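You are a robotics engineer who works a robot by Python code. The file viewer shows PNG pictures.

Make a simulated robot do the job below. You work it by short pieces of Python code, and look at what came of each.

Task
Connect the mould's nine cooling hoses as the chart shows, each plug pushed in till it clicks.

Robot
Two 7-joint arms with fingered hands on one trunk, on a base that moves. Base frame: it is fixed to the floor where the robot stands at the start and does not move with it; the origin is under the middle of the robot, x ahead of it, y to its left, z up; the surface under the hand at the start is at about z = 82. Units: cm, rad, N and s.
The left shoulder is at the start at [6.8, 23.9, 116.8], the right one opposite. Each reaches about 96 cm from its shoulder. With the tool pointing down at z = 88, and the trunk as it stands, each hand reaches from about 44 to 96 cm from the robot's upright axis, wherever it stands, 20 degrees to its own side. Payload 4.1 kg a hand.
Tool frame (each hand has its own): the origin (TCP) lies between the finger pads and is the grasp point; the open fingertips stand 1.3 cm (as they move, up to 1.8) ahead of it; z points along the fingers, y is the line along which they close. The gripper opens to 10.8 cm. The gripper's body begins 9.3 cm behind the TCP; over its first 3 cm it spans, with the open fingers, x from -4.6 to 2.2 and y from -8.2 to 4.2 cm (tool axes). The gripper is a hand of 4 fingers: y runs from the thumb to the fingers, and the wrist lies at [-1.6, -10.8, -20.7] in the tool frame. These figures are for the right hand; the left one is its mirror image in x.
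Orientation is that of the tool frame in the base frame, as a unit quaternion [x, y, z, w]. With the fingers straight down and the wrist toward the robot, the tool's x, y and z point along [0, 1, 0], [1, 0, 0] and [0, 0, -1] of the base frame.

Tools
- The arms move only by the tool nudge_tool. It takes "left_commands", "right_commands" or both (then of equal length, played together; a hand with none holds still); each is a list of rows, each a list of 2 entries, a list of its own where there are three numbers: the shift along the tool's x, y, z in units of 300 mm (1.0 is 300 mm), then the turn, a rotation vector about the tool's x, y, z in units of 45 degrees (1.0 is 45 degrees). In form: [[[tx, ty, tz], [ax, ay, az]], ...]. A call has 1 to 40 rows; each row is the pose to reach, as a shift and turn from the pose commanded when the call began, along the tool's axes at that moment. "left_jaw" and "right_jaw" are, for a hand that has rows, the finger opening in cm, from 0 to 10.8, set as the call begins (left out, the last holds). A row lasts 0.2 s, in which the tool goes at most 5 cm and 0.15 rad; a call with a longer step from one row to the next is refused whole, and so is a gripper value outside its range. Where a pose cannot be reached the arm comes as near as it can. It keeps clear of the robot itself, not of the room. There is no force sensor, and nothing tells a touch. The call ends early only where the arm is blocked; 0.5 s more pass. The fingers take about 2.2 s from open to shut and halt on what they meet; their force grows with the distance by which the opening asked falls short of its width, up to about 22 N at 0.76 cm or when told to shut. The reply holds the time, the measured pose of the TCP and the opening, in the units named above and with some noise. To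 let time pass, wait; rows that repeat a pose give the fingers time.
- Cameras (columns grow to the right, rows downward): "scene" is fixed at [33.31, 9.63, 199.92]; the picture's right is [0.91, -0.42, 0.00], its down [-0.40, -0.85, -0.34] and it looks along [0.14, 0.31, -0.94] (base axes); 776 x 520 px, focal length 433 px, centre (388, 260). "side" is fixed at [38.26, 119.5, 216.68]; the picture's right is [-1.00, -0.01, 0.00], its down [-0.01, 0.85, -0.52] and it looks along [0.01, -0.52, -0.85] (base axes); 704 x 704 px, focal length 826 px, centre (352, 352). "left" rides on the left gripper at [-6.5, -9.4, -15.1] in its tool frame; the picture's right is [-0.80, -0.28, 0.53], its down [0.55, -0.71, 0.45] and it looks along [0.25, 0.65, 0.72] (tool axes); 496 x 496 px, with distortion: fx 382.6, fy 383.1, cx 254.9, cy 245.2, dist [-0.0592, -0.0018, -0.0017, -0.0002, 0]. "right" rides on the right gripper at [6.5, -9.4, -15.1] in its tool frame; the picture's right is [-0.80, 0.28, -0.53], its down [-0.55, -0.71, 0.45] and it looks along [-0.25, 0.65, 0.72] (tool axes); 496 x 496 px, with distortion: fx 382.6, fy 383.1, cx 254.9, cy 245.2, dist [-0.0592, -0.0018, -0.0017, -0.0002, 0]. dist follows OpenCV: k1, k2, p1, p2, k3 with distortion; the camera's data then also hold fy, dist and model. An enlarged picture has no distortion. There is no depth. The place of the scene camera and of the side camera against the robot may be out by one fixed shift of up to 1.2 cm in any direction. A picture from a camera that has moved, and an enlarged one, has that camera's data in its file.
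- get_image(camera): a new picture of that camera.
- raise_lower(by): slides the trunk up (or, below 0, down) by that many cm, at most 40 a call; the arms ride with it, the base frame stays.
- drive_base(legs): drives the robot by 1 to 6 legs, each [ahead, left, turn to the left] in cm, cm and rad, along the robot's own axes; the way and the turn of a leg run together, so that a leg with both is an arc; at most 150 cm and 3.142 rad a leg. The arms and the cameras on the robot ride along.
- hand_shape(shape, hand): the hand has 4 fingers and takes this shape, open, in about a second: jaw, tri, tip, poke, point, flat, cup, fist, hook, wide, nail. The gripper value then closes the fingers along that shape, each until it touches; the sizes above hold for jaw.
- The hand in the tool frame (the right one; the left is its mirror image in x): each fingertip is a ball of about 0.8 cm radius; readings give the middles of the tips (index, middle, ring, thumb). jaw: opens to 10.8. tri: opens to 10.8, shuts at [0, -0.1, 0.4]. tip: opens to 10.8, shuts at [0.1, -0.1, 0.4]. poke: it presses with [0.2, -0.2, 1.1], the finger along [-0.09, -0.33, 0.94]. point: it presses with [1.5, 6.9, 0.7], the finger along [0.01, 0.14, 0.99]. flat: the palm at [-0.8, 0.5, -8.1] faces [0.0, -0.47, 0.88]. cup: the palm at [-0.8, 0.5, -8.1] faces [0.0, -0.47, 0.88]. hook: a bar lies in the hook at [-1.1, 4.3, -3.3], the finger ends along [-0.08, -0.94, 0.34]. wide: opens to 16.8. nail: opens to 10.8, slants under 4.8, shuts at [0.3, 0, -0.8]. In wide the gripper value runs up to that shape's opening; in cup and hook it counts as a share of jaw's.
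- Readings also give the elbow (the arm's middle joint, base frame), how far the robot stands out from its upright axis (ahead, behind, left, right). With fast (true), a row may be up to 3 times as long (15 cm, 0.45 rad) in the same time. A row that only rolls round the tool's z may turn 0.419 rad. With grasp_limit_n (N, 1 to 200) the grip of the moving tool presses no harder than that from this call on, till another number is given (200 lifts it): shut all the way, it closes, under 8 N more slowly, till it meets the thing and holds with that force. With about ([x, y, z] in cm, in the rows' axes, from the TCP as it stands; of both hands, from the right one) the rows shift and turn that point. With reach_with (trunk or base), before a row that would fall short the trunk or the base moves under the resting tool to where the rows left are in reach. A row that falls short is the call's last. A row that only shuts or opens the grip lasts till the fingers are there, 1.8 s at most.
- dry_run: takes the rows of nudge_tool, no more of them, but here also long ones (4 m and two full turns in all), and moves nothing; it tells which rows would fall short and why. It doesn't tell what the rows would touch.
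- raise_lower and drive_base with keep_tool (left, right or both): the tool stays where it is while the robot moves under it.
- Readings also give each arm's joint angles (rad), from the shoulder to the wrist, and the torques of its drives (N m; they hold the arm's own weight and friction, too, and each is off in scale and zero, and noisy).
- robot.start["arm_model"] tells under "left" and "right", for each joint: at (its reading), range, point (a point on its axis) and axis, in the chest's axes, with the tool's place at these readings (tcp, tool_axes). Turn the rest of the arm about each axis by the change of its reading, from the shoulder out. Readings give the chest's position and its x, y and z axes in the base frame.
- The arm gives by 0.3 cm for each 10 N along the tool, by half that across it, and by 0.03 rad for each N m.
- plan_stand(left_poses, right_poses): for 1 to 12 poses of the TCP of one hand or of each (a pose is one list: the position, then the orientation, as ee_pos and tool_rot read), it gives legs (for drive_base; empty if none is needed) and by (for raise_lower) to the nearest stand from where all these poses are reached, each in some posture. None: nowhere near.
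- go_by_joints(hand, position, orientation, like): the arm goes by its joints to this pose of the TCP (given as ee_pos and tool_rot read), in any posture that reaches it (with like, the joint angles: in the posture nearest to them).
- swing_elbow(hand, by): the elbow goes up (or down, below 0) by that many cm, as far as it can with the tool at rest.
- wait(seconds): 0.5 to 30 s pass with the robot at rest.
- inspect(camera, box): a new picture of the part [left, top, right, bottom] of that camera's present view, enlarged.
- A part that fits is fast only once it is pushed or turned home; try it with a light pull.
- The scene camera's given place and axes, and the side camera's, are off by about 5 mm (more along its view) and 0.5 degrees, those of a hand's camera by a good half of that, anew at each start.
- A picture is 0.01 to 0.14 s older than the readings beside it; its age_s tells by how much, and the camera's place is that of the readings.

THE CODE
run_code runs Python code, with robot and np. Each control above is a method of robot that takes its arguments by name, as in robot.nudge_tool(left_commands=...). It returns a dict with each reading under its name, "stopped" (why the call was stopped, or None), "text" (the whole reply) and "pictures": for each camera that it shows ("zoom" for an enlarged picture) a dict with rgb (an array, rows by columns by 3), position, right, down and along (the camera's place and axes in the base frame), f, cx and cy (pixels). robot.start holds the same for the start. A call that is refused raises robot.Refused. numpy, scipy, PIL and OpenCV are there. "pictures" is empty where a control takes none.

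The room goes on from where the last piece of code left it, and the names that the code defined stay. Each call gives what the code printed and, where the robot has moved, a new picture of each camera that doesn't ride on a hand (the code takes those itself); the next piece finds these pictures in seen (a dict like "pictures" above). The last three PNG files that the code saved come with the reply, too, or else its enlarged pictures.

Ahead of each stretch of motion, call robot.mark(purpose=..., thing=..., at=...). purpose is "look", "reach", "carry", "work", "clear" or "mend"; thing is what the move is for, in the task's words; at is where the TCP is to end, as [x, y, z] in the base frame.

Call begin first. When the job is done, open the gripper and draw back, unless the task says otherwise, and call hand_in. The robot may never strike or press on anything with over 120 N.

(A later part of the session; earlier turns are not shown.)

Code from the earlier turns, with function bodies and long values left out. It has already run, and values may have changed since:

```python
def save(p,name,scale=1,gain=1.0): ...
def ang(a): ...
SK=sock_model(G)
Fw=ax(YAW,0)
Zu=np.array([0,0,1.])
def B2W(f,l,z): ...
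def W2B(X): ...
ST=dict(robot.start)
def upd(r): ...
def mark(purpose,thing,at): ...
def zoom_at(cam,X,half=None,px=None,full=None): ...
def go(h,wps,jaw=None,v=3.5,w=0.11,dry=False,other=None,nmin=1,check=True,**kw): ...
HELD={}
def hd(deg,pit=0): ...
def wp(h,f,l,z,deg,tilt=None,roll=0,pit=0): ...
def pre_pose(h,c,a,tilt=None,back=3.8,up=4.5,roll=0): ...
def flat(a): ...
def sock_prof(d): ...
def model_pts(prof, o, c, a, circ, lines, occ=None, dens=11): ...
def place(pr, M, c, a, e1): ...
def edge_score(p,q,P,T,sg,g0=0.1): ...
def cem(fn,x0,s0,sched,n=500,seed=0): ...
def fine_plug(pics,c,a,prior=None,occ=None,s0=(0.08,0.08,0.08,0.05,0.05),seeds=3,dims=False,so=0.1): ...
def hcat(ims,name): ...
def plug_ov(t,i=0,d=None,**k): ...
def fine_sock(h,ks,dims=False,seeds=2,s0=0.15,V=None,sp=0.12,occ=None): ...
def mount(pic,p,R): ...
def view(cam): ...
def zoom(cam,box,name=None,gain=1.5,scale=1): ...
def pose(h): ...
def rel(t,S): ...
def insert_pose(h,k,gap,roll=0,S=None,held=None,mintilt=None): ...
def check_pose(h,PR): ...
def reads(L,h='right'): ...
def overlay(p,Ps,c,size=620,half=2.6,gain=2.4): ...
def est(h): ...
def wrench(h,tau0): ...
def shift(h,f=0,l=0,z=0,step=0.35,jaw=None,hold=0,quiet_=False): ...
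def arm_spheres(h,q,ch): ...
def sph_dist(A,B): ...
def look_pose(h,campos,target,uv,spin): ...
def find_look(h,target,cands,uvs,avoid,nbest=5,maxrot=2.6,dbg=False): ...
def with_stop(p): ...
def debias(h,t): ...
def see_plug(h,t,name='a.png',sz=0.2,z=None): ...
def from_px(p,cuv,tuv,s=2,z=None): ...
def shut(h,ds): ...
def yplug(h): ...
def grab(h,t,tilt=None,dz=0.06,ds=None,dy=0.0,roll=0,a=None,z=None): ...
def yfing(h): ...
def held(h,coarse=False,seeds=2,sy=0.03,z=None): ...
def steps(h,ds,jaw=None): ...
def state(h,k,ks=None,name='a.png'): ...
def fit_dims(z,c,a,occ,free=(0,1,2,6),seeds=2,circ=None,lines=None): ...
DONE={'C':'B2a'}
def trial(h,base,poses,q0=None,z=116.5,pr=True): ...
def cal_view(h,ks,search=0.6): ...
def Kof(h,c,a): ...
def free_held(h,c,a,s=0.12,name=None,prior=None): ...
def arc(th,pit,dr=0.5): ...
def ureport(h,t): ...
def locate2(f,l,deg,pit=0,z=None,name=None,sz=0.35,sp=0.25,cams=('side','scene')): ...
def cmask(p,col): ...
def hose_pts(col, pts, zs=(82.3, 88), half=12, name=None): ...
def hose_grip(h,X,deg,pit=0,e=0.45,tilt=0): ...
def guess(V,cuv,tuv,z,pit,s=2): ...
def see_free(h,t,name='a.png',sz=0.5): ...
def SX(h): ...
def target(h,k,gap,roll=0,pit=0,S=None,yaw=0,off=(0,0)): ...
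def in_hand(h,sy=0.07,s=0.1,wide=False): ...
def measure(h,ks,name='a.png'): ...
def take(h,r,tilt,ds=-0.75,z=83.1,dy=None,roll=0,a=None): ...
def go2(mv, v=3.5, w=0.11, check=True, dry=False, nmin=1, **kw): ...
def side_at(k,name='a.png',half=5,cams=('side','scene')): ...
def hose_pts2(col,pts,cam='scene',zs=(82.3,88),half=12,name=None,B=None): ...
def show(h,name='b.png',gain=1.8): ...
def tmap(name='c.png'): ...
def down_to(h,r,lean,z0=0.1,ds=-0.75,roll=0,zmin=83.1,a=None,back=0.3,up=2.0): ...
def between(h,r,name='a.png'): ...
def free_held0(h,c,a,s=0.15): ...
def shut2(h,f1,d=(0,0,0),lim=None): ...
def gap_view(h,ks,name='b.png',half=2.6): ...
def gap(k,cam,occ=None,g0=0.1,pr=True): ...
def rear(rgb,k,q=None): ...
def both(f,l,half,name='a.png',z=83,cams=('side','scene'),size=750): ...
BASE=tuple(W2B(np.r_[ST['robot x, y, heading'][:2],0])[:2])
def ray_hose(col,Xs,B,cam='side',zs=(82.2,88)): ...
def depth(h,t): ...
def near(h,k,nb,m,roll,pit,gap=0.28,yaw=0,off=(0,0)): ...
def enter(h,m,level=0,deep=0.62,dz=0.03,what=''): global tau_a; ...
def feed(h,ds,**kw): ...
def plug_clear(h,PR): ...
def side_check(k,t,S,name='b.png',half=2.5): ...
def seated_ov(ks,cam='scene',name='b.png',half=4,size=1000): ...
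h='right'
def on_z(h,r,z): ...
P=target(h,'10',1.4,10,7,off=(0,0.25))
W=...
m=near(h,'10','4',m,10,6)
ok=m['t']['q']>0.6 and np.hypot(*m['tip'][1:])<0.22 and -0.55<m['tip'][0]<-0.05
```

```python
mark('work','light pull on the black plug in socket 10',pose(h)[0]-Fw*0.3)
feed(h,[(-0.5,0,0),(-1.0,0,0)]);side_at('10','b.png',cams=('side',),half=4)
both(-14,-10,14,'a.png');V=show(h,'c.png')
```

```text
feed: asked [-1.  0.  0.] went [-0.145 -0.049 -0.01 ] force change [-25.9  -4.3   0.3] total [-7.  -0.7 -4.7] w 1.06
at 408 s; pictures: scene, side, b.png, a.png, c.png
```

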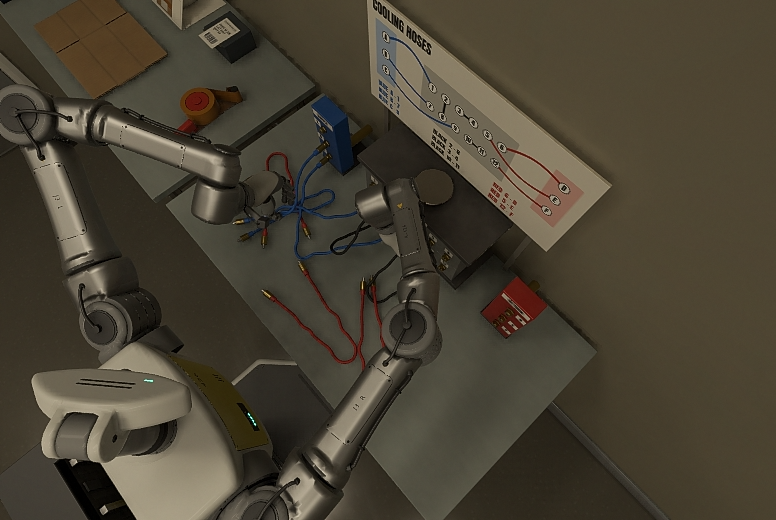

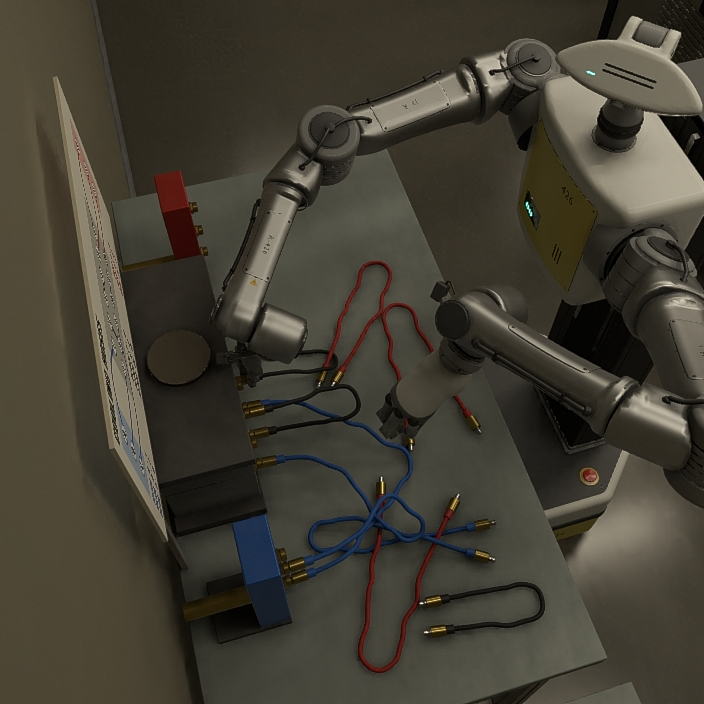

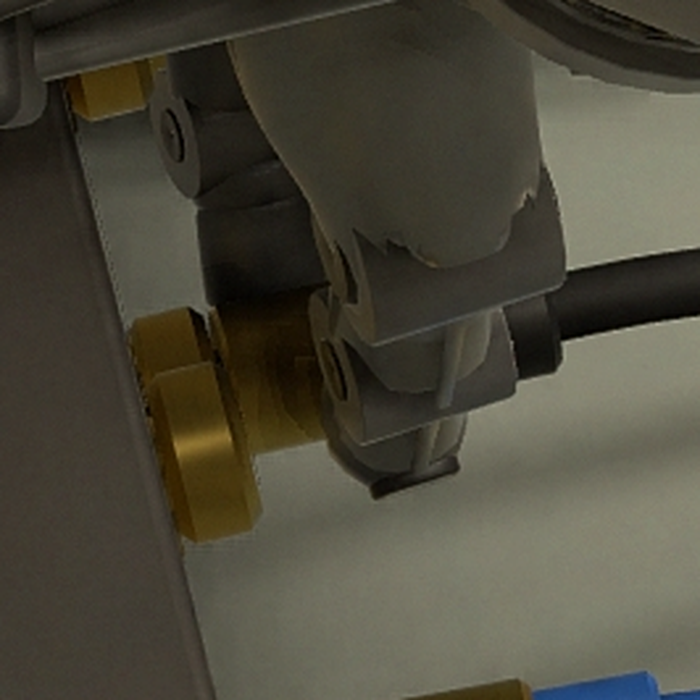

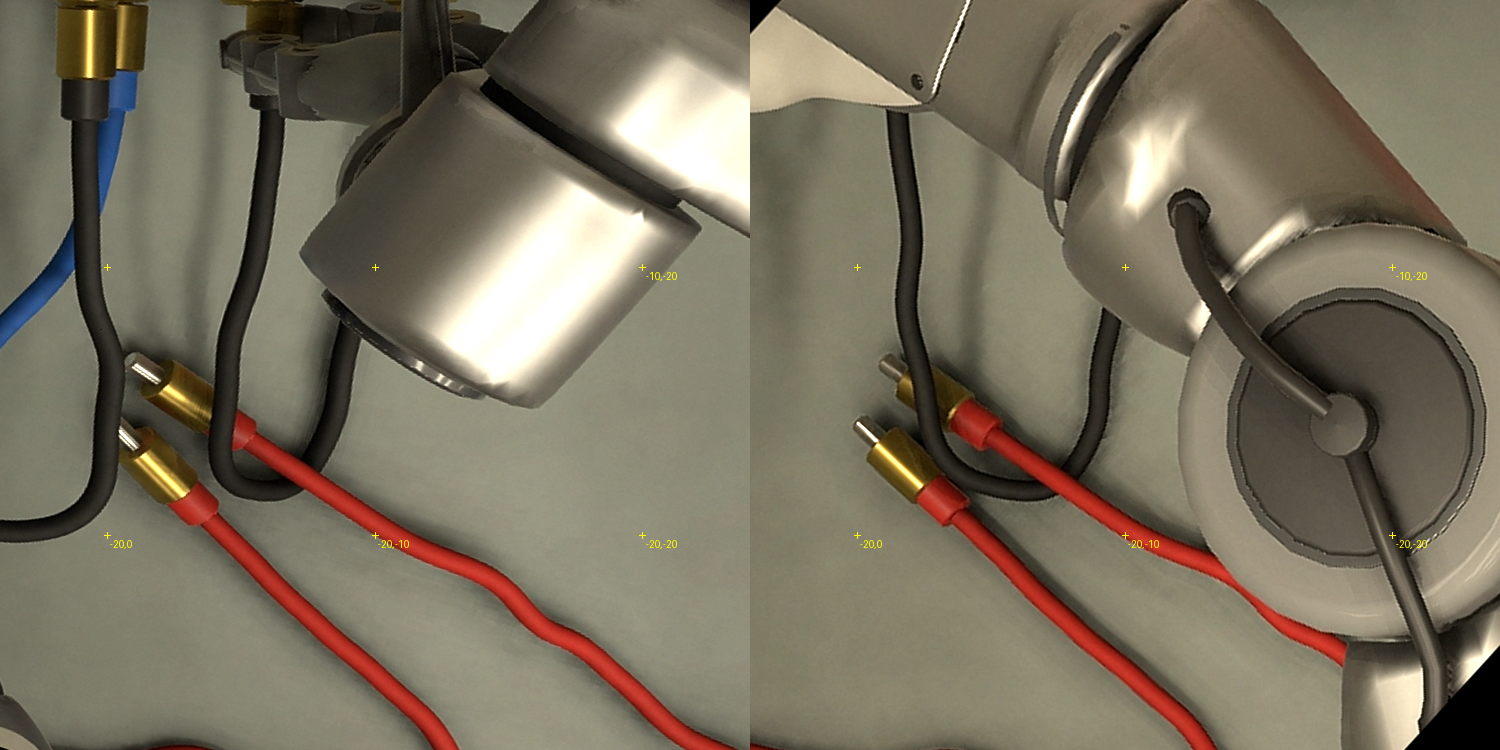

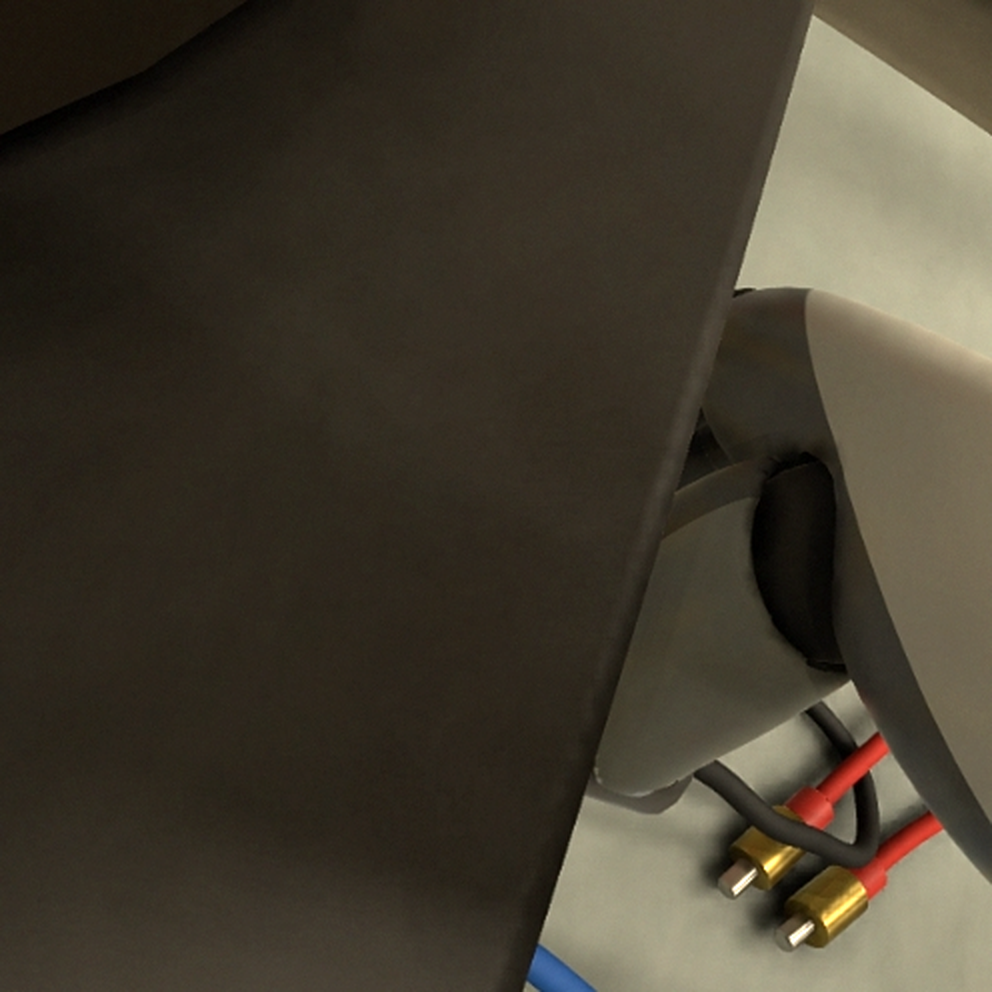

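```python
DONE['10']='K3a'
p,R=pose(h);PP=hose_grip(h,B2W(-21.3,-12.3,88.0),57,0)
W=[(p-R[:,2]*3.5-Fw*1.2,R),wp(h,-12,-8,95,25,tilt=6,roll=4),PP];trial(h,BASE,W)
mark('reach','red hose caught in the black loop',PP[0])
go2({h:(W,2.2,2)},v=3.5,w=0.12)
V=show(h);tmap()
o=hose_pts2('red',[(-18.7,-9),(-19.8,-10.8),(-20.8,-12.6),(-21.6,-14.6)],cam='right',zs=(82.2,86),B=V)
```

```text
[-3.8 -3.5 92.9] err 0.000 mg 0.45 worst 0.000 0.35 [ 1.8  0.2 -1.8  1.  -1.4  1.6 -0.5] elbow [-24. -23. 126.] hand:s5 1.9
  [-12.  -8.  95.] err 0.000 mg 0.55 worst 0.000 0.46 [ 2.   0.4 -1.9  1.5 -1.5  1.5 -0.6] elbow [-26. -29. 133.] 
  [-21.3 -12.3  87.9] err 0.000 mg 0.55 worst 0.000 0.55 [ 1.9  0.5 -1.9  2.  -1.9  1.4 -0.6] elbow [-25. -31. 132.] 
right n=14 at [-21.549 -12.343  87.694] err [-0.291 -0.016 -0.206] rot [-0.001  0.005  0.   ] w 2.17
  [[-18.53, -8.34, 83.48]]
  [[-19.7, -10.13, 83.52]]
  [[-20.6, -11.95, 83.36]]
  [[-21.38, -13.7, 83.76]]
at 412 s; pictures: scene, side, b.png, c.png
```

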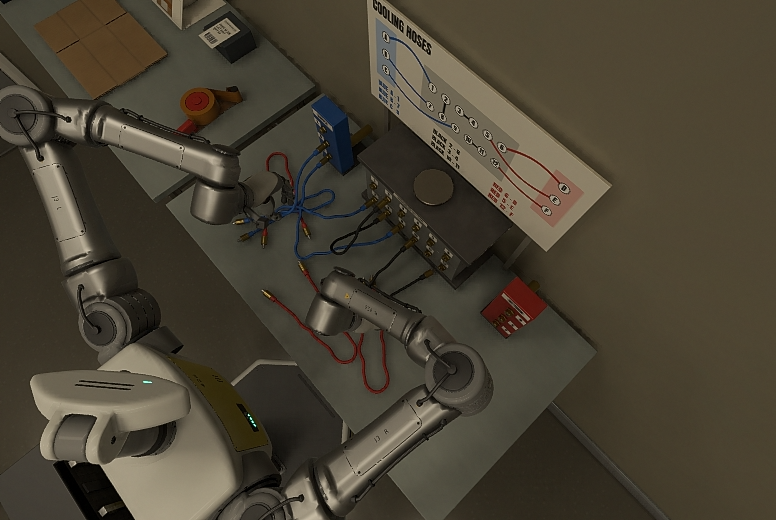

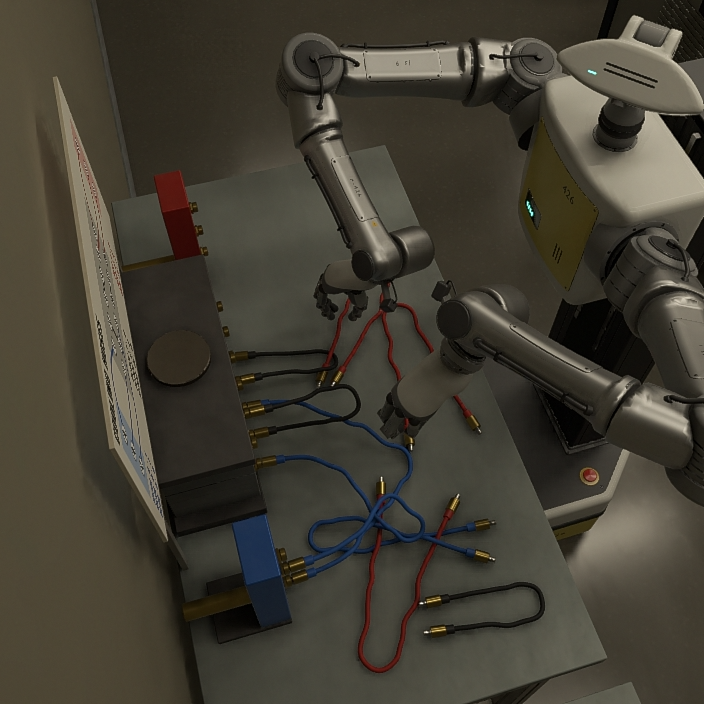

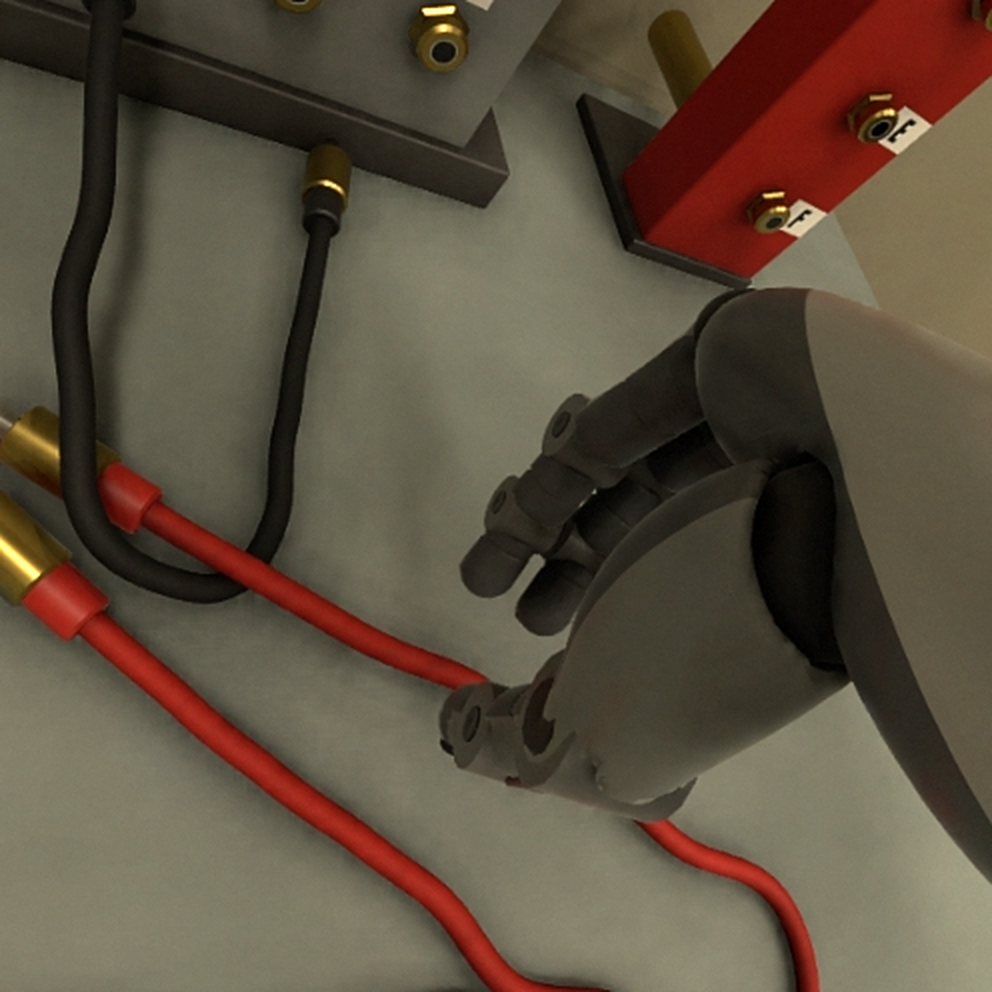

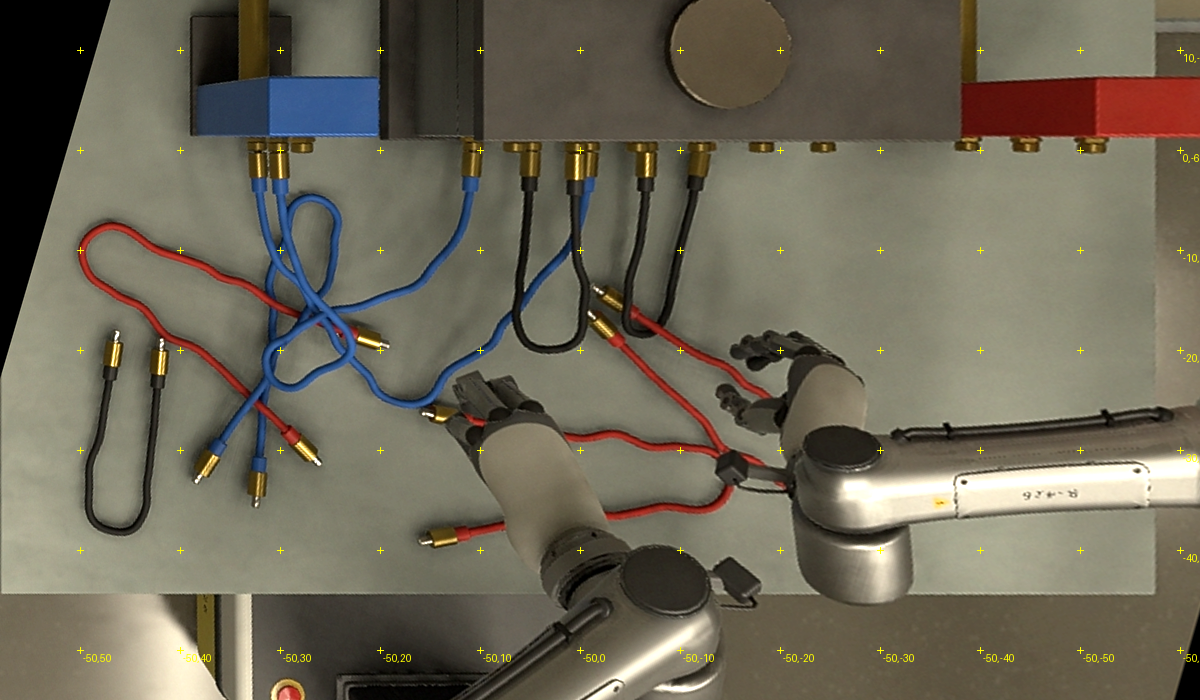

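```python
g,R=hose_grip(h,B2W(-19.9,-10.5,83.5),60,0,e=0.42)
mark('reach','red hose caught in the black loop',g)
go(h,[(g+Zu*2.0-hd(60)*0.4,R),(g,R)],v=2.2,check=False)
upd(robot.nudge_tool(right_commands=[[[0,0,0],[0,0,0]]]*2,right_jaw=0));print(ST['right_gripper_width'],ST['right_fingertips'])
ft=np.array(ST['right_fingertips']);z=zoom_at(h,pose(h)[0],half=4);save(z,'a.png',gain=2)
if ft[1,1]-ft[3,1]>1.3:
    W=[hose_grip(h,B2W(-22,-14,85.3),60,3),hose_grip(h,B2W(-25.5,-22,86),64,3),hose_grip(h,B2W(-27.5,-27.5,86.5),62,3)]
    trial(h,BASE,W);mark('carry','draw the red hose out of the black loop',W[-1][0])
    go(h,W,v=2.6);V=show(h);tmap()
```

```text
right n=5 at [-19.792 -10.573  83.537] err [ 0.065 -0.048  0.107] rot [-0.004 -0.001  0.   ] w 2.17
0.0 [[1.01, 0.72, 0.48], [-0.96, 0.68, 0.46], [-2.67, -0.72, -6.17], [0.0, -1.31, 0.51]]
  [-22.  -14.   85.2] err 0.000 mg 0.46 worst 0.000 0.46 [ 1.8  0.5 -1.9  2.  -2.   1.4 -0.6] elbow [-24. -33. 129.] 
  [-25.5 -22.   85.9] err 0.001 mg 0.21 worst 0.001 0.21 [ 1.8  0.7 -2.   2.3 -2.2  1.4 -0.6] elbow [-26. -41. 130.] 
  [-27.5 -27.5  86.4] err 0.001 mg 0.09 worst 0.001 0.09 [ 1.7  0.9 -2.   2.4 -2.3  1.5 -0.6] elbow [-28. -48. 128.] 
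right n=10 at [-27.595 -27.548  86.327] err [-0.142 -0.029 -0.073] rot [0.001 0.002 0.005] w 0.0
at 418 s; pictures: scene, side, a.png, b.png, c.png
```

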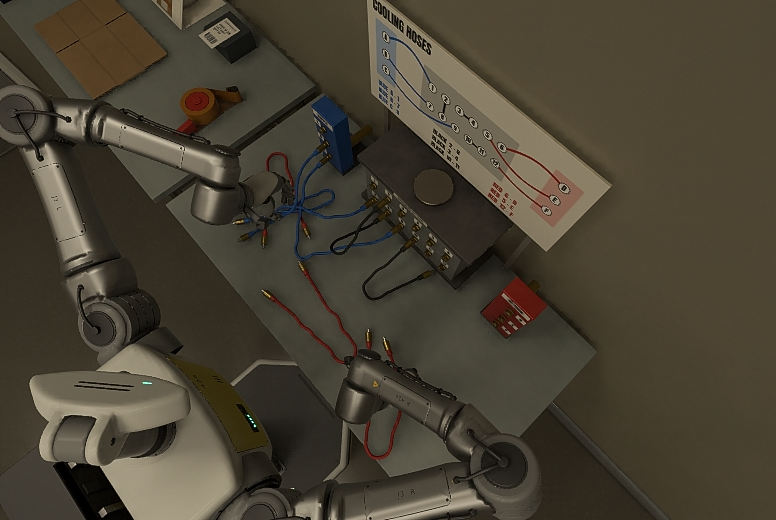

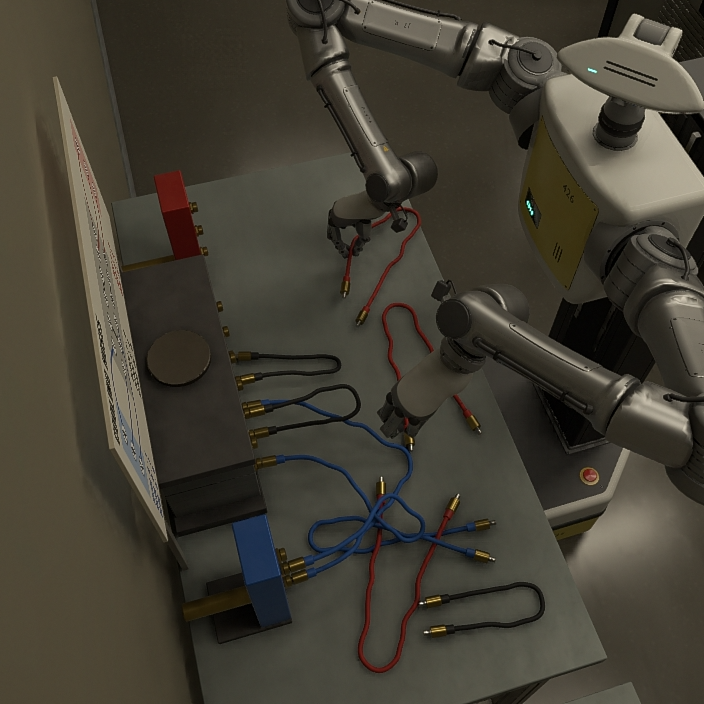

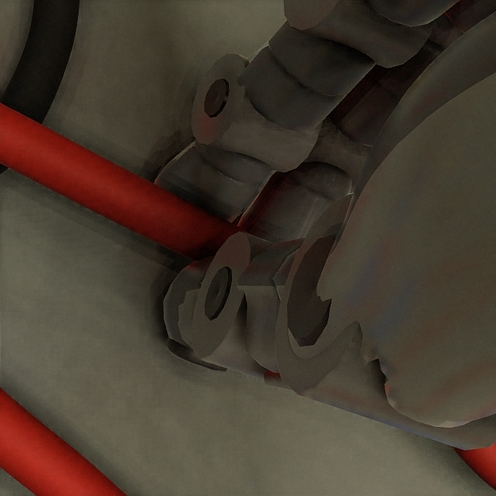

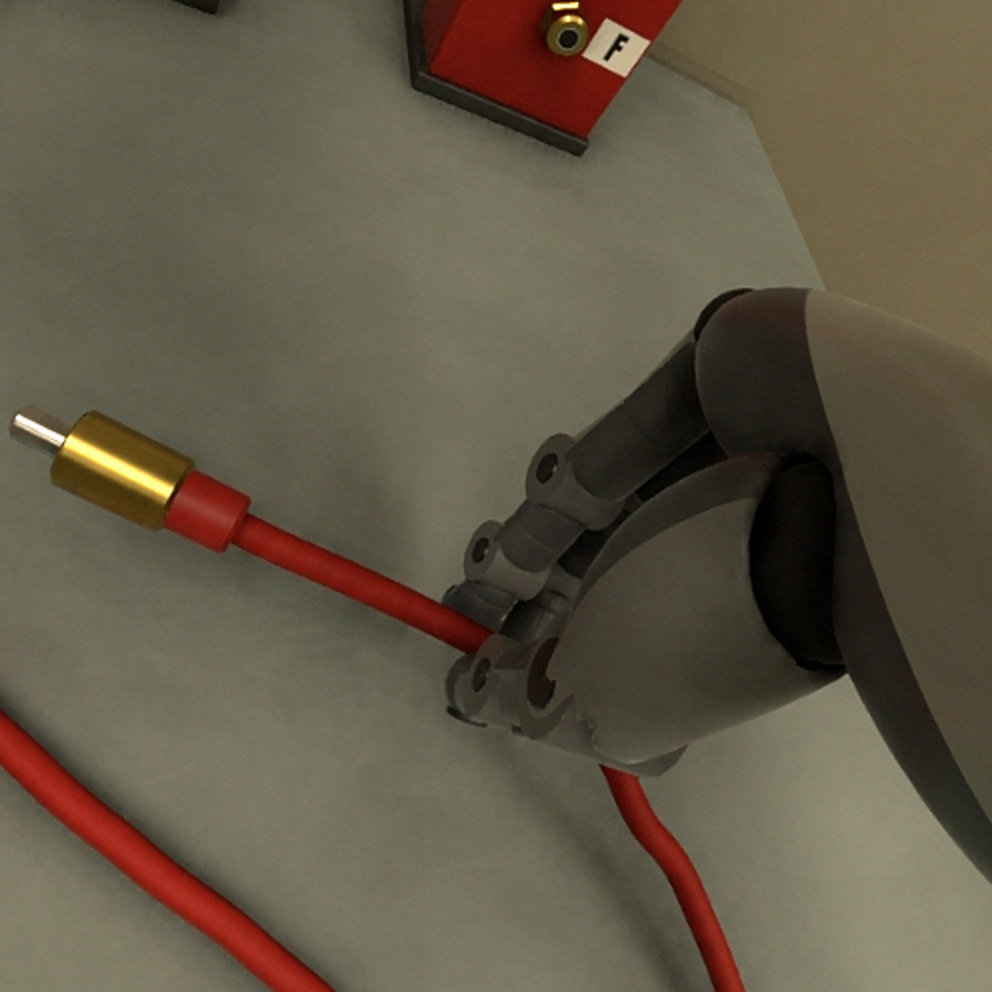

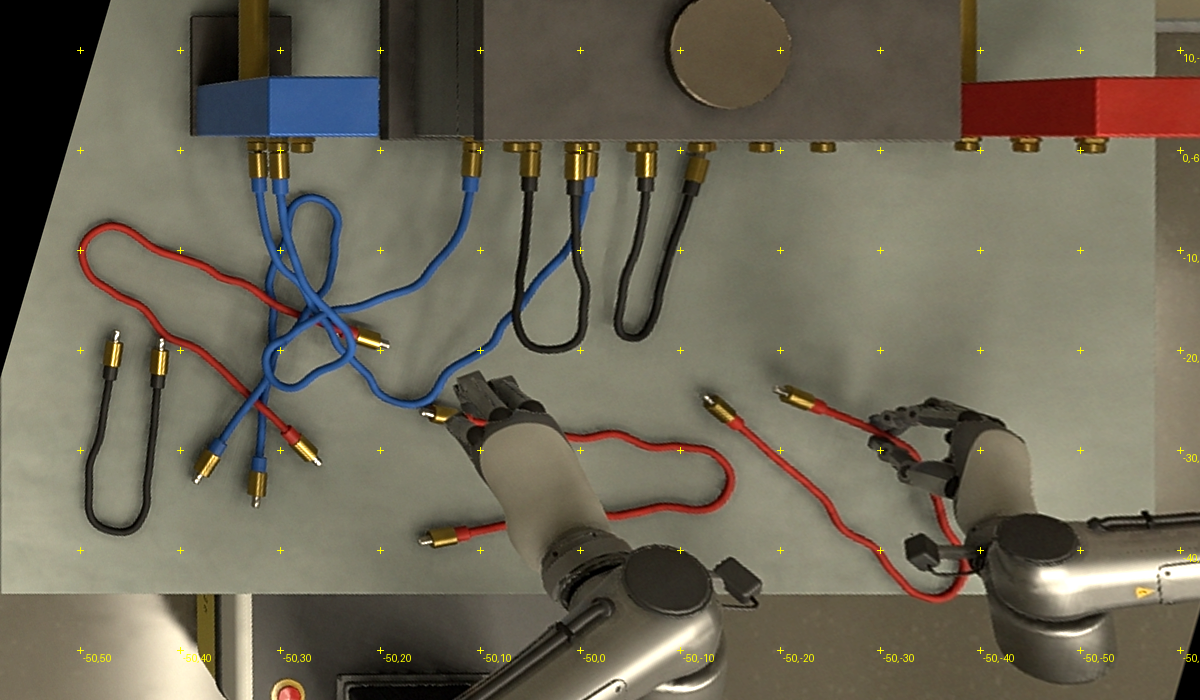

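```python
W=[hose_grip(h,B2W(-26,-37,87.5),40,3),hose_grip(h,B2W(-21,-40.5,86.5),18,0),hose_grip(h,B2W(-19.5,-40,83.6),14,-2)]
trial(h,BASE,W);mark('carry','red hose end toward socket F',W[-1][0])
go(h,W,v=3.0)
f1=see_free(h,dict(c=B2W(-19.5,-40,82.95)+hd(16)*8.6,a=hd(16)),sz=0.2)
p,R=pose(h);PP=pre_pose(h,f1['c'],flat(f1['a']),tilt=np.radians(7),back=2.8,up=4.2)
mark('reach','red hose plug',PP[0])
go2({h:([(p+Zu*2.8,R),PP],2.7,2)},v=3.0)
V=show(h);tmap();r=see_free(h,f1,sz=0.15)
```

```text
[-26.  -37.   87.4] err 0.001 mg 0.16 worst 0.001 0.06 [ 1.7  1.2 -1.9  2.4 -2.2  1.5 -0.6] elbow [-35. -57. 128.] 
  [-21.  -40.5  86.4] err 0.000 mg 0.46 worst 0.001 0.18 [ 1.6  1.1 -1.9  2.  -2.   1.5 -0.6] elbow [-34. -56. 127.] 
  [-19.5 -40.   83.5] err 0.000 mg 0.49 worst 0.000 0.48 [ 1.6  1.  -1.9  1.9 -1.9  1.5 -0.6] elbow [-31. -54. 125.] hand:bench 3.2
right n=11 at [-19.501 -40.243  83.327] err [-0.009 -0.193 -0.173] rot [ 0.002 -0.006 -0.002] w 0.0
  seen q 0.81:  in tool: c [ 9.283 -1.133  0.109] tilt 0.0 yaw -5.2 | bench [-10.768 -36.917  82.952] hd 19.1 pitch -1.7
right n=8 at [-13.397 -37.659  87.535] err [ 0.06   0.189 -0.074] rot [-0.005  0.007  0.001] w 2.74
  seen q 0.43:  in tool: c [2.043 0.954 5.073] tilt 4.4 yaw 10.3 | bench [-10.625 -37.705  82.726] hd 8.8 pitch 2.1
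at 424 s; pictures: scene, side, b.png, c.png, a.png
```

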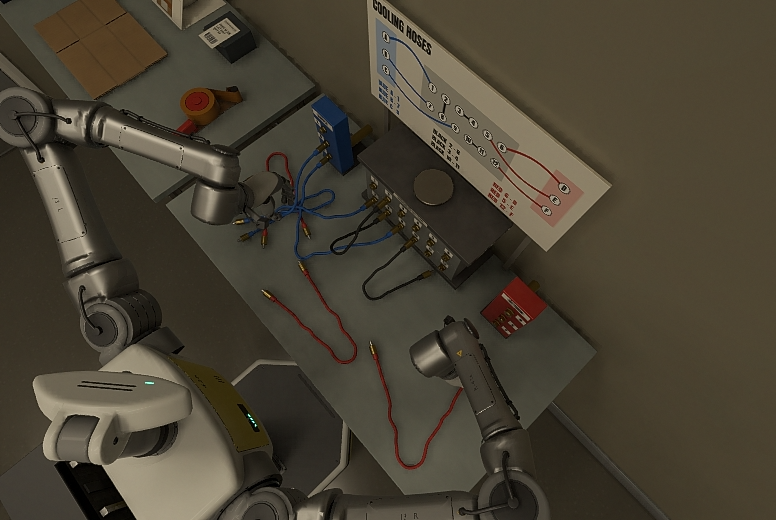

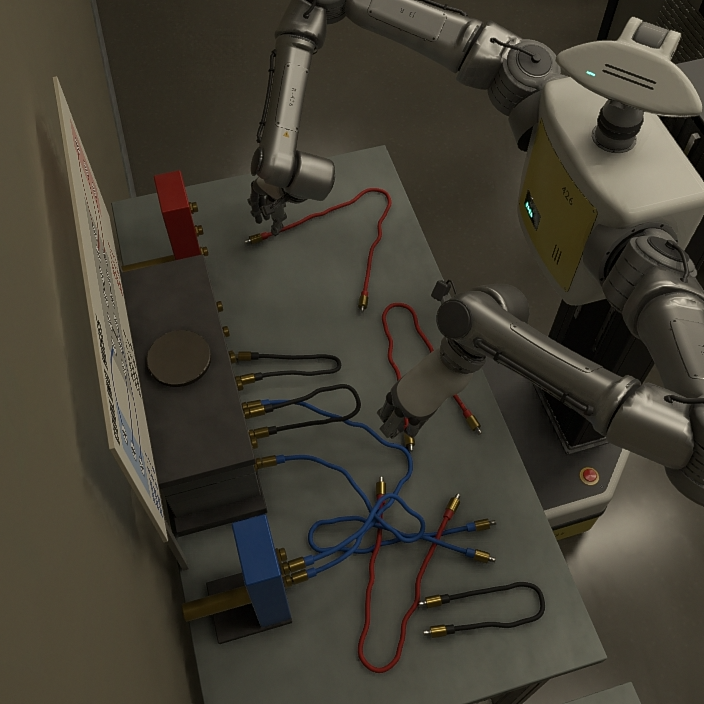

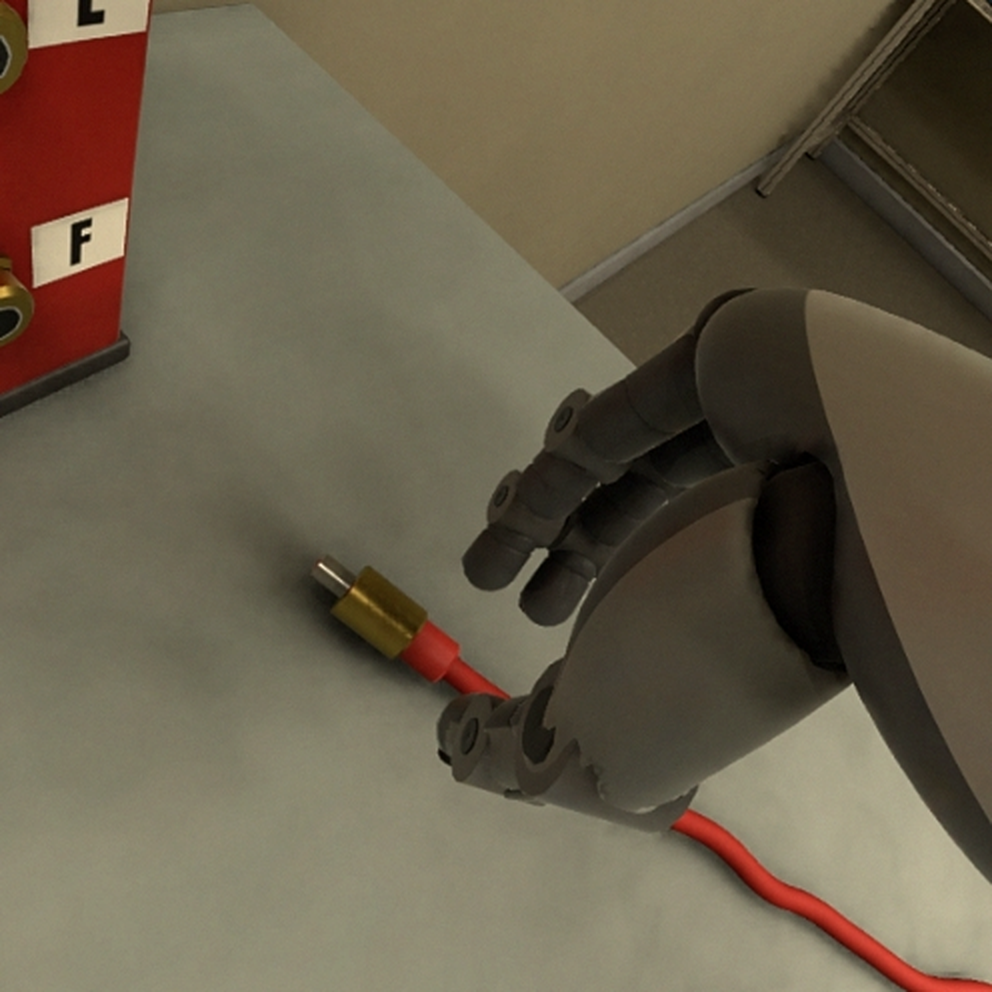

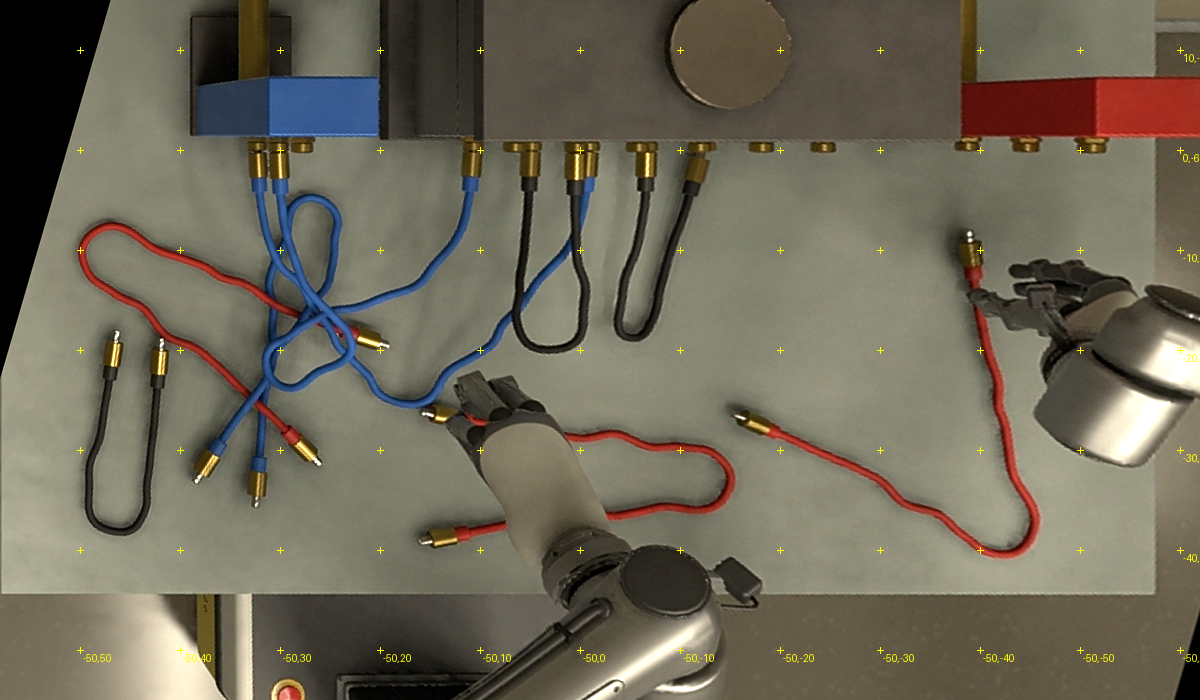

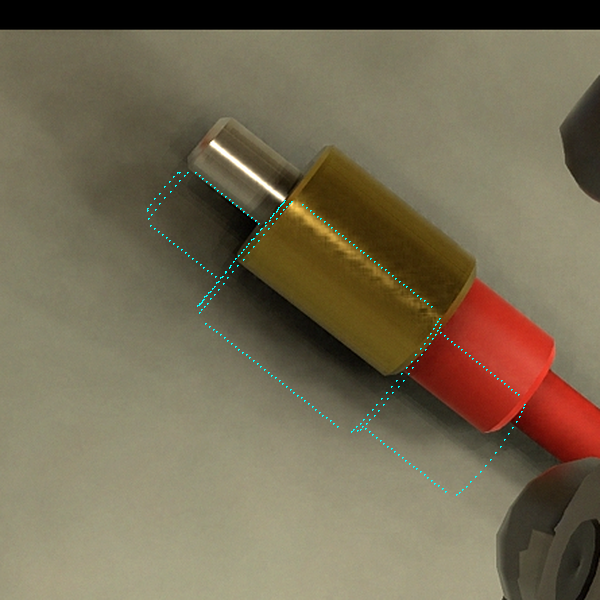

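```python
r=see_free(h,guess(V,(378,612),(320,570),82.95,2),sz=0.15,name='b.png')
if r['q']>0.68:
    pit=np.degrees(ang(r['a'])[1]);r=on_z(h,r,82.9+1.2*abs(np.sin(np.radians(pit))))
    f1=down_to(h,r,7+max(0,pit)*0.3,z0=0.15,ds=-0.78,zmin=83.05)
    if f1['ax'](0)[2]<0.48 and abs(f1['ax'](0)[1])<0.5: t=shut2(h,f1,lim=200)
```

```text
seen q 0.83:  in tool: c [1.95  1.754 4.913] tilt 1.3 yaw 8.5 | bench [-10.467 -38.498  82.873] hd 10.6 pitch 5.1
right n=5 at [-11.222 -38.654  83.397] err [ 0.049 -0.131  0.311] rot [ 0.     0.002 -0.001] w 2.75
  force [-0.6  0.2 -4.1]
  free q 0.83 w 2.75  in tool: c [0.769 0.049 0.495] tilt 3.2 yaw -0.2 | bench [-10.393 -38.55   83.021] hd 10.7 pitch 5.3
  axis at the thumb (y,z) [0.052 0.452] s -0.77 tips below the axis (index, middle, thumb) [-0.127  0.054 -0.189] tips y [ 2.08  2.09 -2.21]
  shut: force [ 0.1 -0.8  3. ] [[0.91, 1.41, 0.45], [-0.93, 1.19, 0.32], [-2.73, -0.92, -6.35], [0.07, -1.54, 0.27]]
  t 426.5 held q 0.79 K 0.17 w 1.25  in tool: c [0.794 0.001 0.54 ] tilt 5.3 yaw -1.0 | bench [-10.301 -38.473  82.789] hd 11.5 pitch 3.2
  tips below the axis [-0.101 -0.06  -0.203]
at 427 s; pictures: scene, side, b.png, a.png
```

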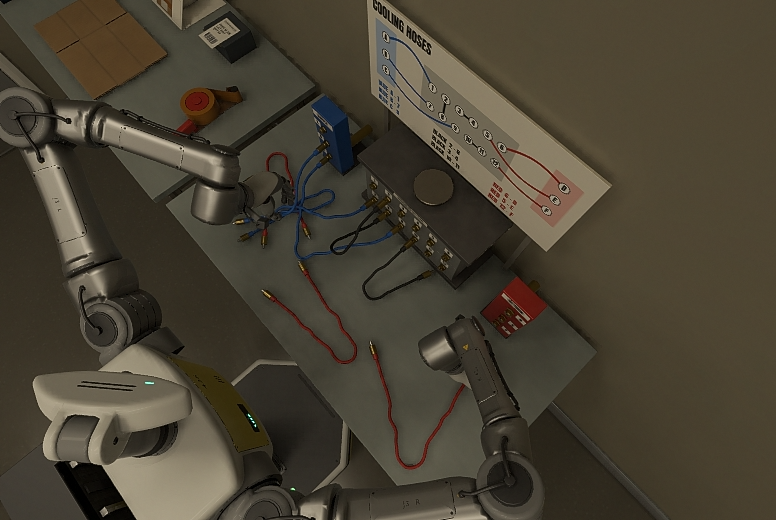

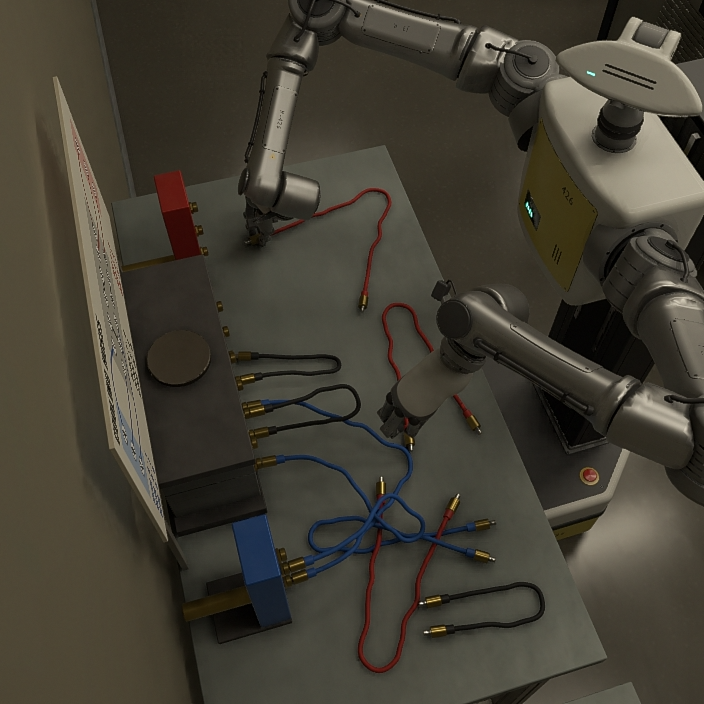

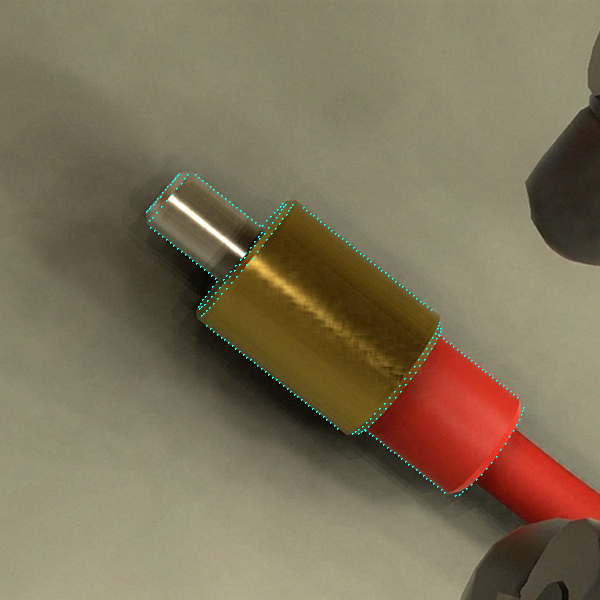

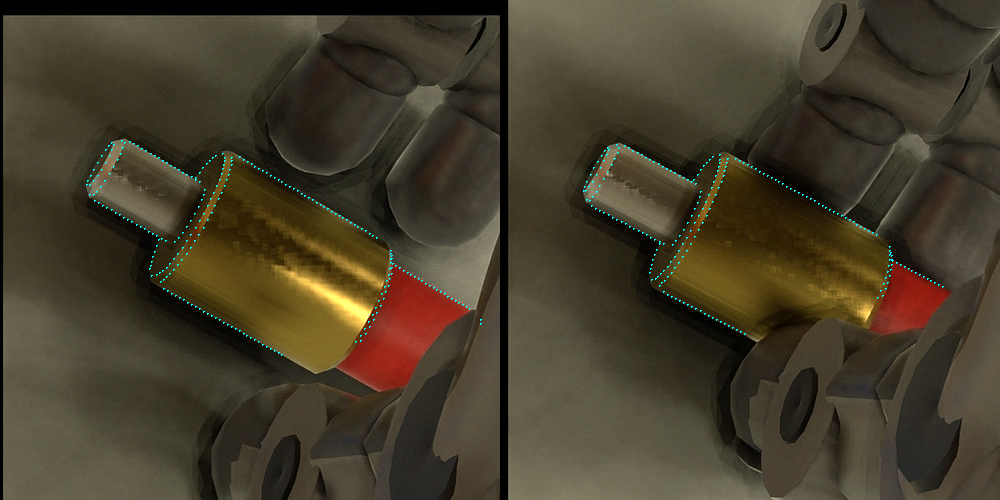

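```python
import inspect as _ins
tmap()
```

```text
at 427 s; pictures: c.png
```

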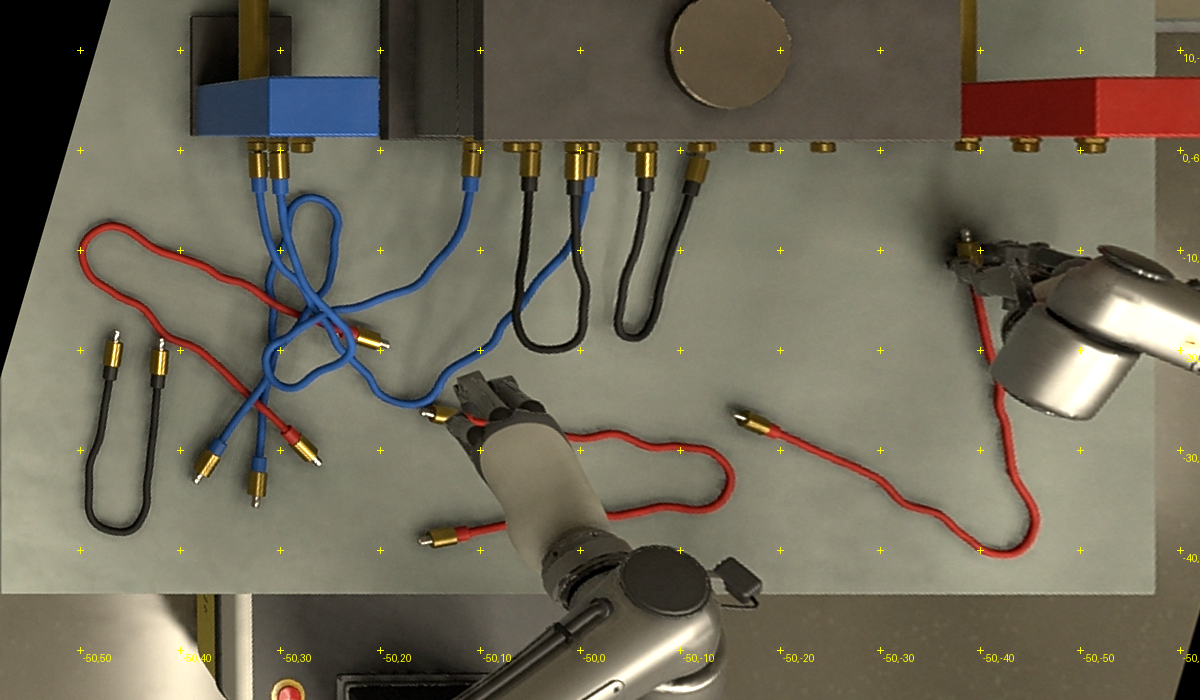

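```python
print(HELD[h], W2B(pose(h)[0]), W2B(SK['F']))
P=target(h,'F',1.4,0,7,off=(0,0.25));print(W2B(P[0]),P[1].round(2))
check_pose(h,P)
go(h,[wp(h,-8,-36.5,87,6,tilt=10),P],dry=True)
```

```text
(array([0.794, 0.001, 0.54 ]), array([ 0.996, -0.018,  0.093])) [-11.152 -38.63   83.206] [ -0.006 -34.034  87.965]
[ -4.679 -34.018  88.281] [[ 0.94  0.27  0.2 ]
 [ 0.27 -0.96  0.06]
 [ 0.21 -0.   -0.98]]
  pose check: err 0.000 margin 0.41 wrist:return 3.9 fore:return 4.6 elbow:return 16.9 j7:sD 6.3 cam:plate 2.5 hand:sE 3.5
5 rows: every row is in reach
right fingertips at the last pose, as now bent (base frame): [[64.0, 14.3, 88.2], [62.2, 14.0, 87.9], [58.6, 14.9, 94.1], [62.4, 16.7, 88.1]]
at 427 s; pictures: scene, side
```

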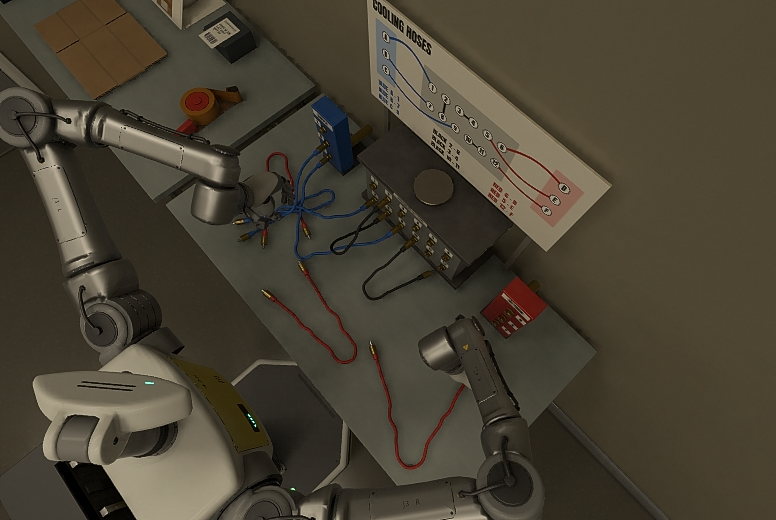

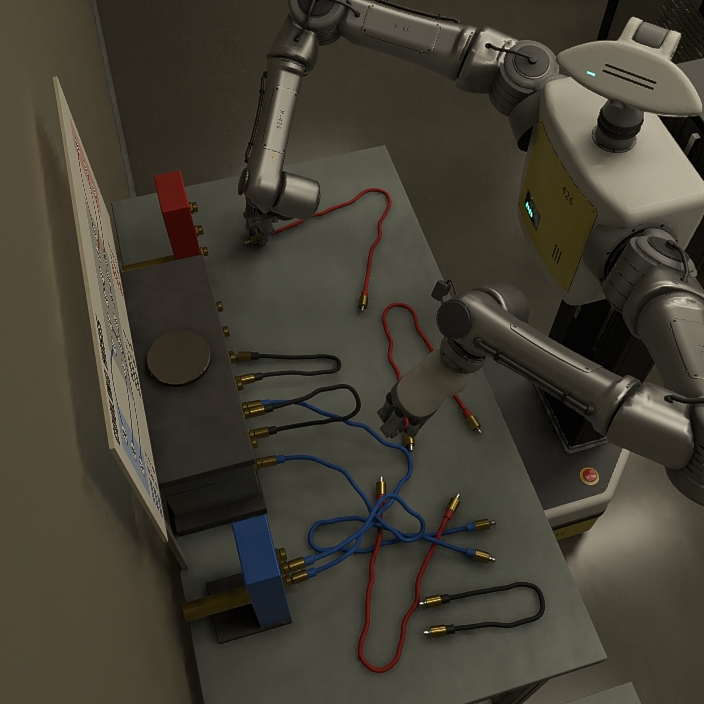

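```python
mark('carry','red hose plug to socket F',P[0])
go(h,[wp(h,-9,-37,86.5,7,tilt=8),P],v=3.0,check=False)
m=measure(h,['F','E']);depth(h,m['t'])
```

```text
right n=6 at [ -4.586 -33.895  88.296] err [0.093 0.123 0.015] rot [ 0.001 -0.005  0.003] w 1.05
  sock ['F', 'E'] d(f,l,z) [-0.104 -0.018 -0.003]  q 0.79
  t 428.2 held q 0.78 K 0.17 w 1.05  in tool: c [0.819 0.001 0.544] tilt 4.4 yaw -1.9 | bench [ -3.668 -33.909  87.945] hd 1.0 pitch 8.2
  pin tip from the mouth: f -1.18 l 0.18 z 0.33 | yaw 1.0 pitch 8.2
  tips below the axis [-0.101 -0.091 -0.216] [[0.91, 1.41, 0.45], [-0.91, 1.23, 0.32], [0.07, -1.54, 0.27]]
at 428 s; pictures: scene, side, a.png
```

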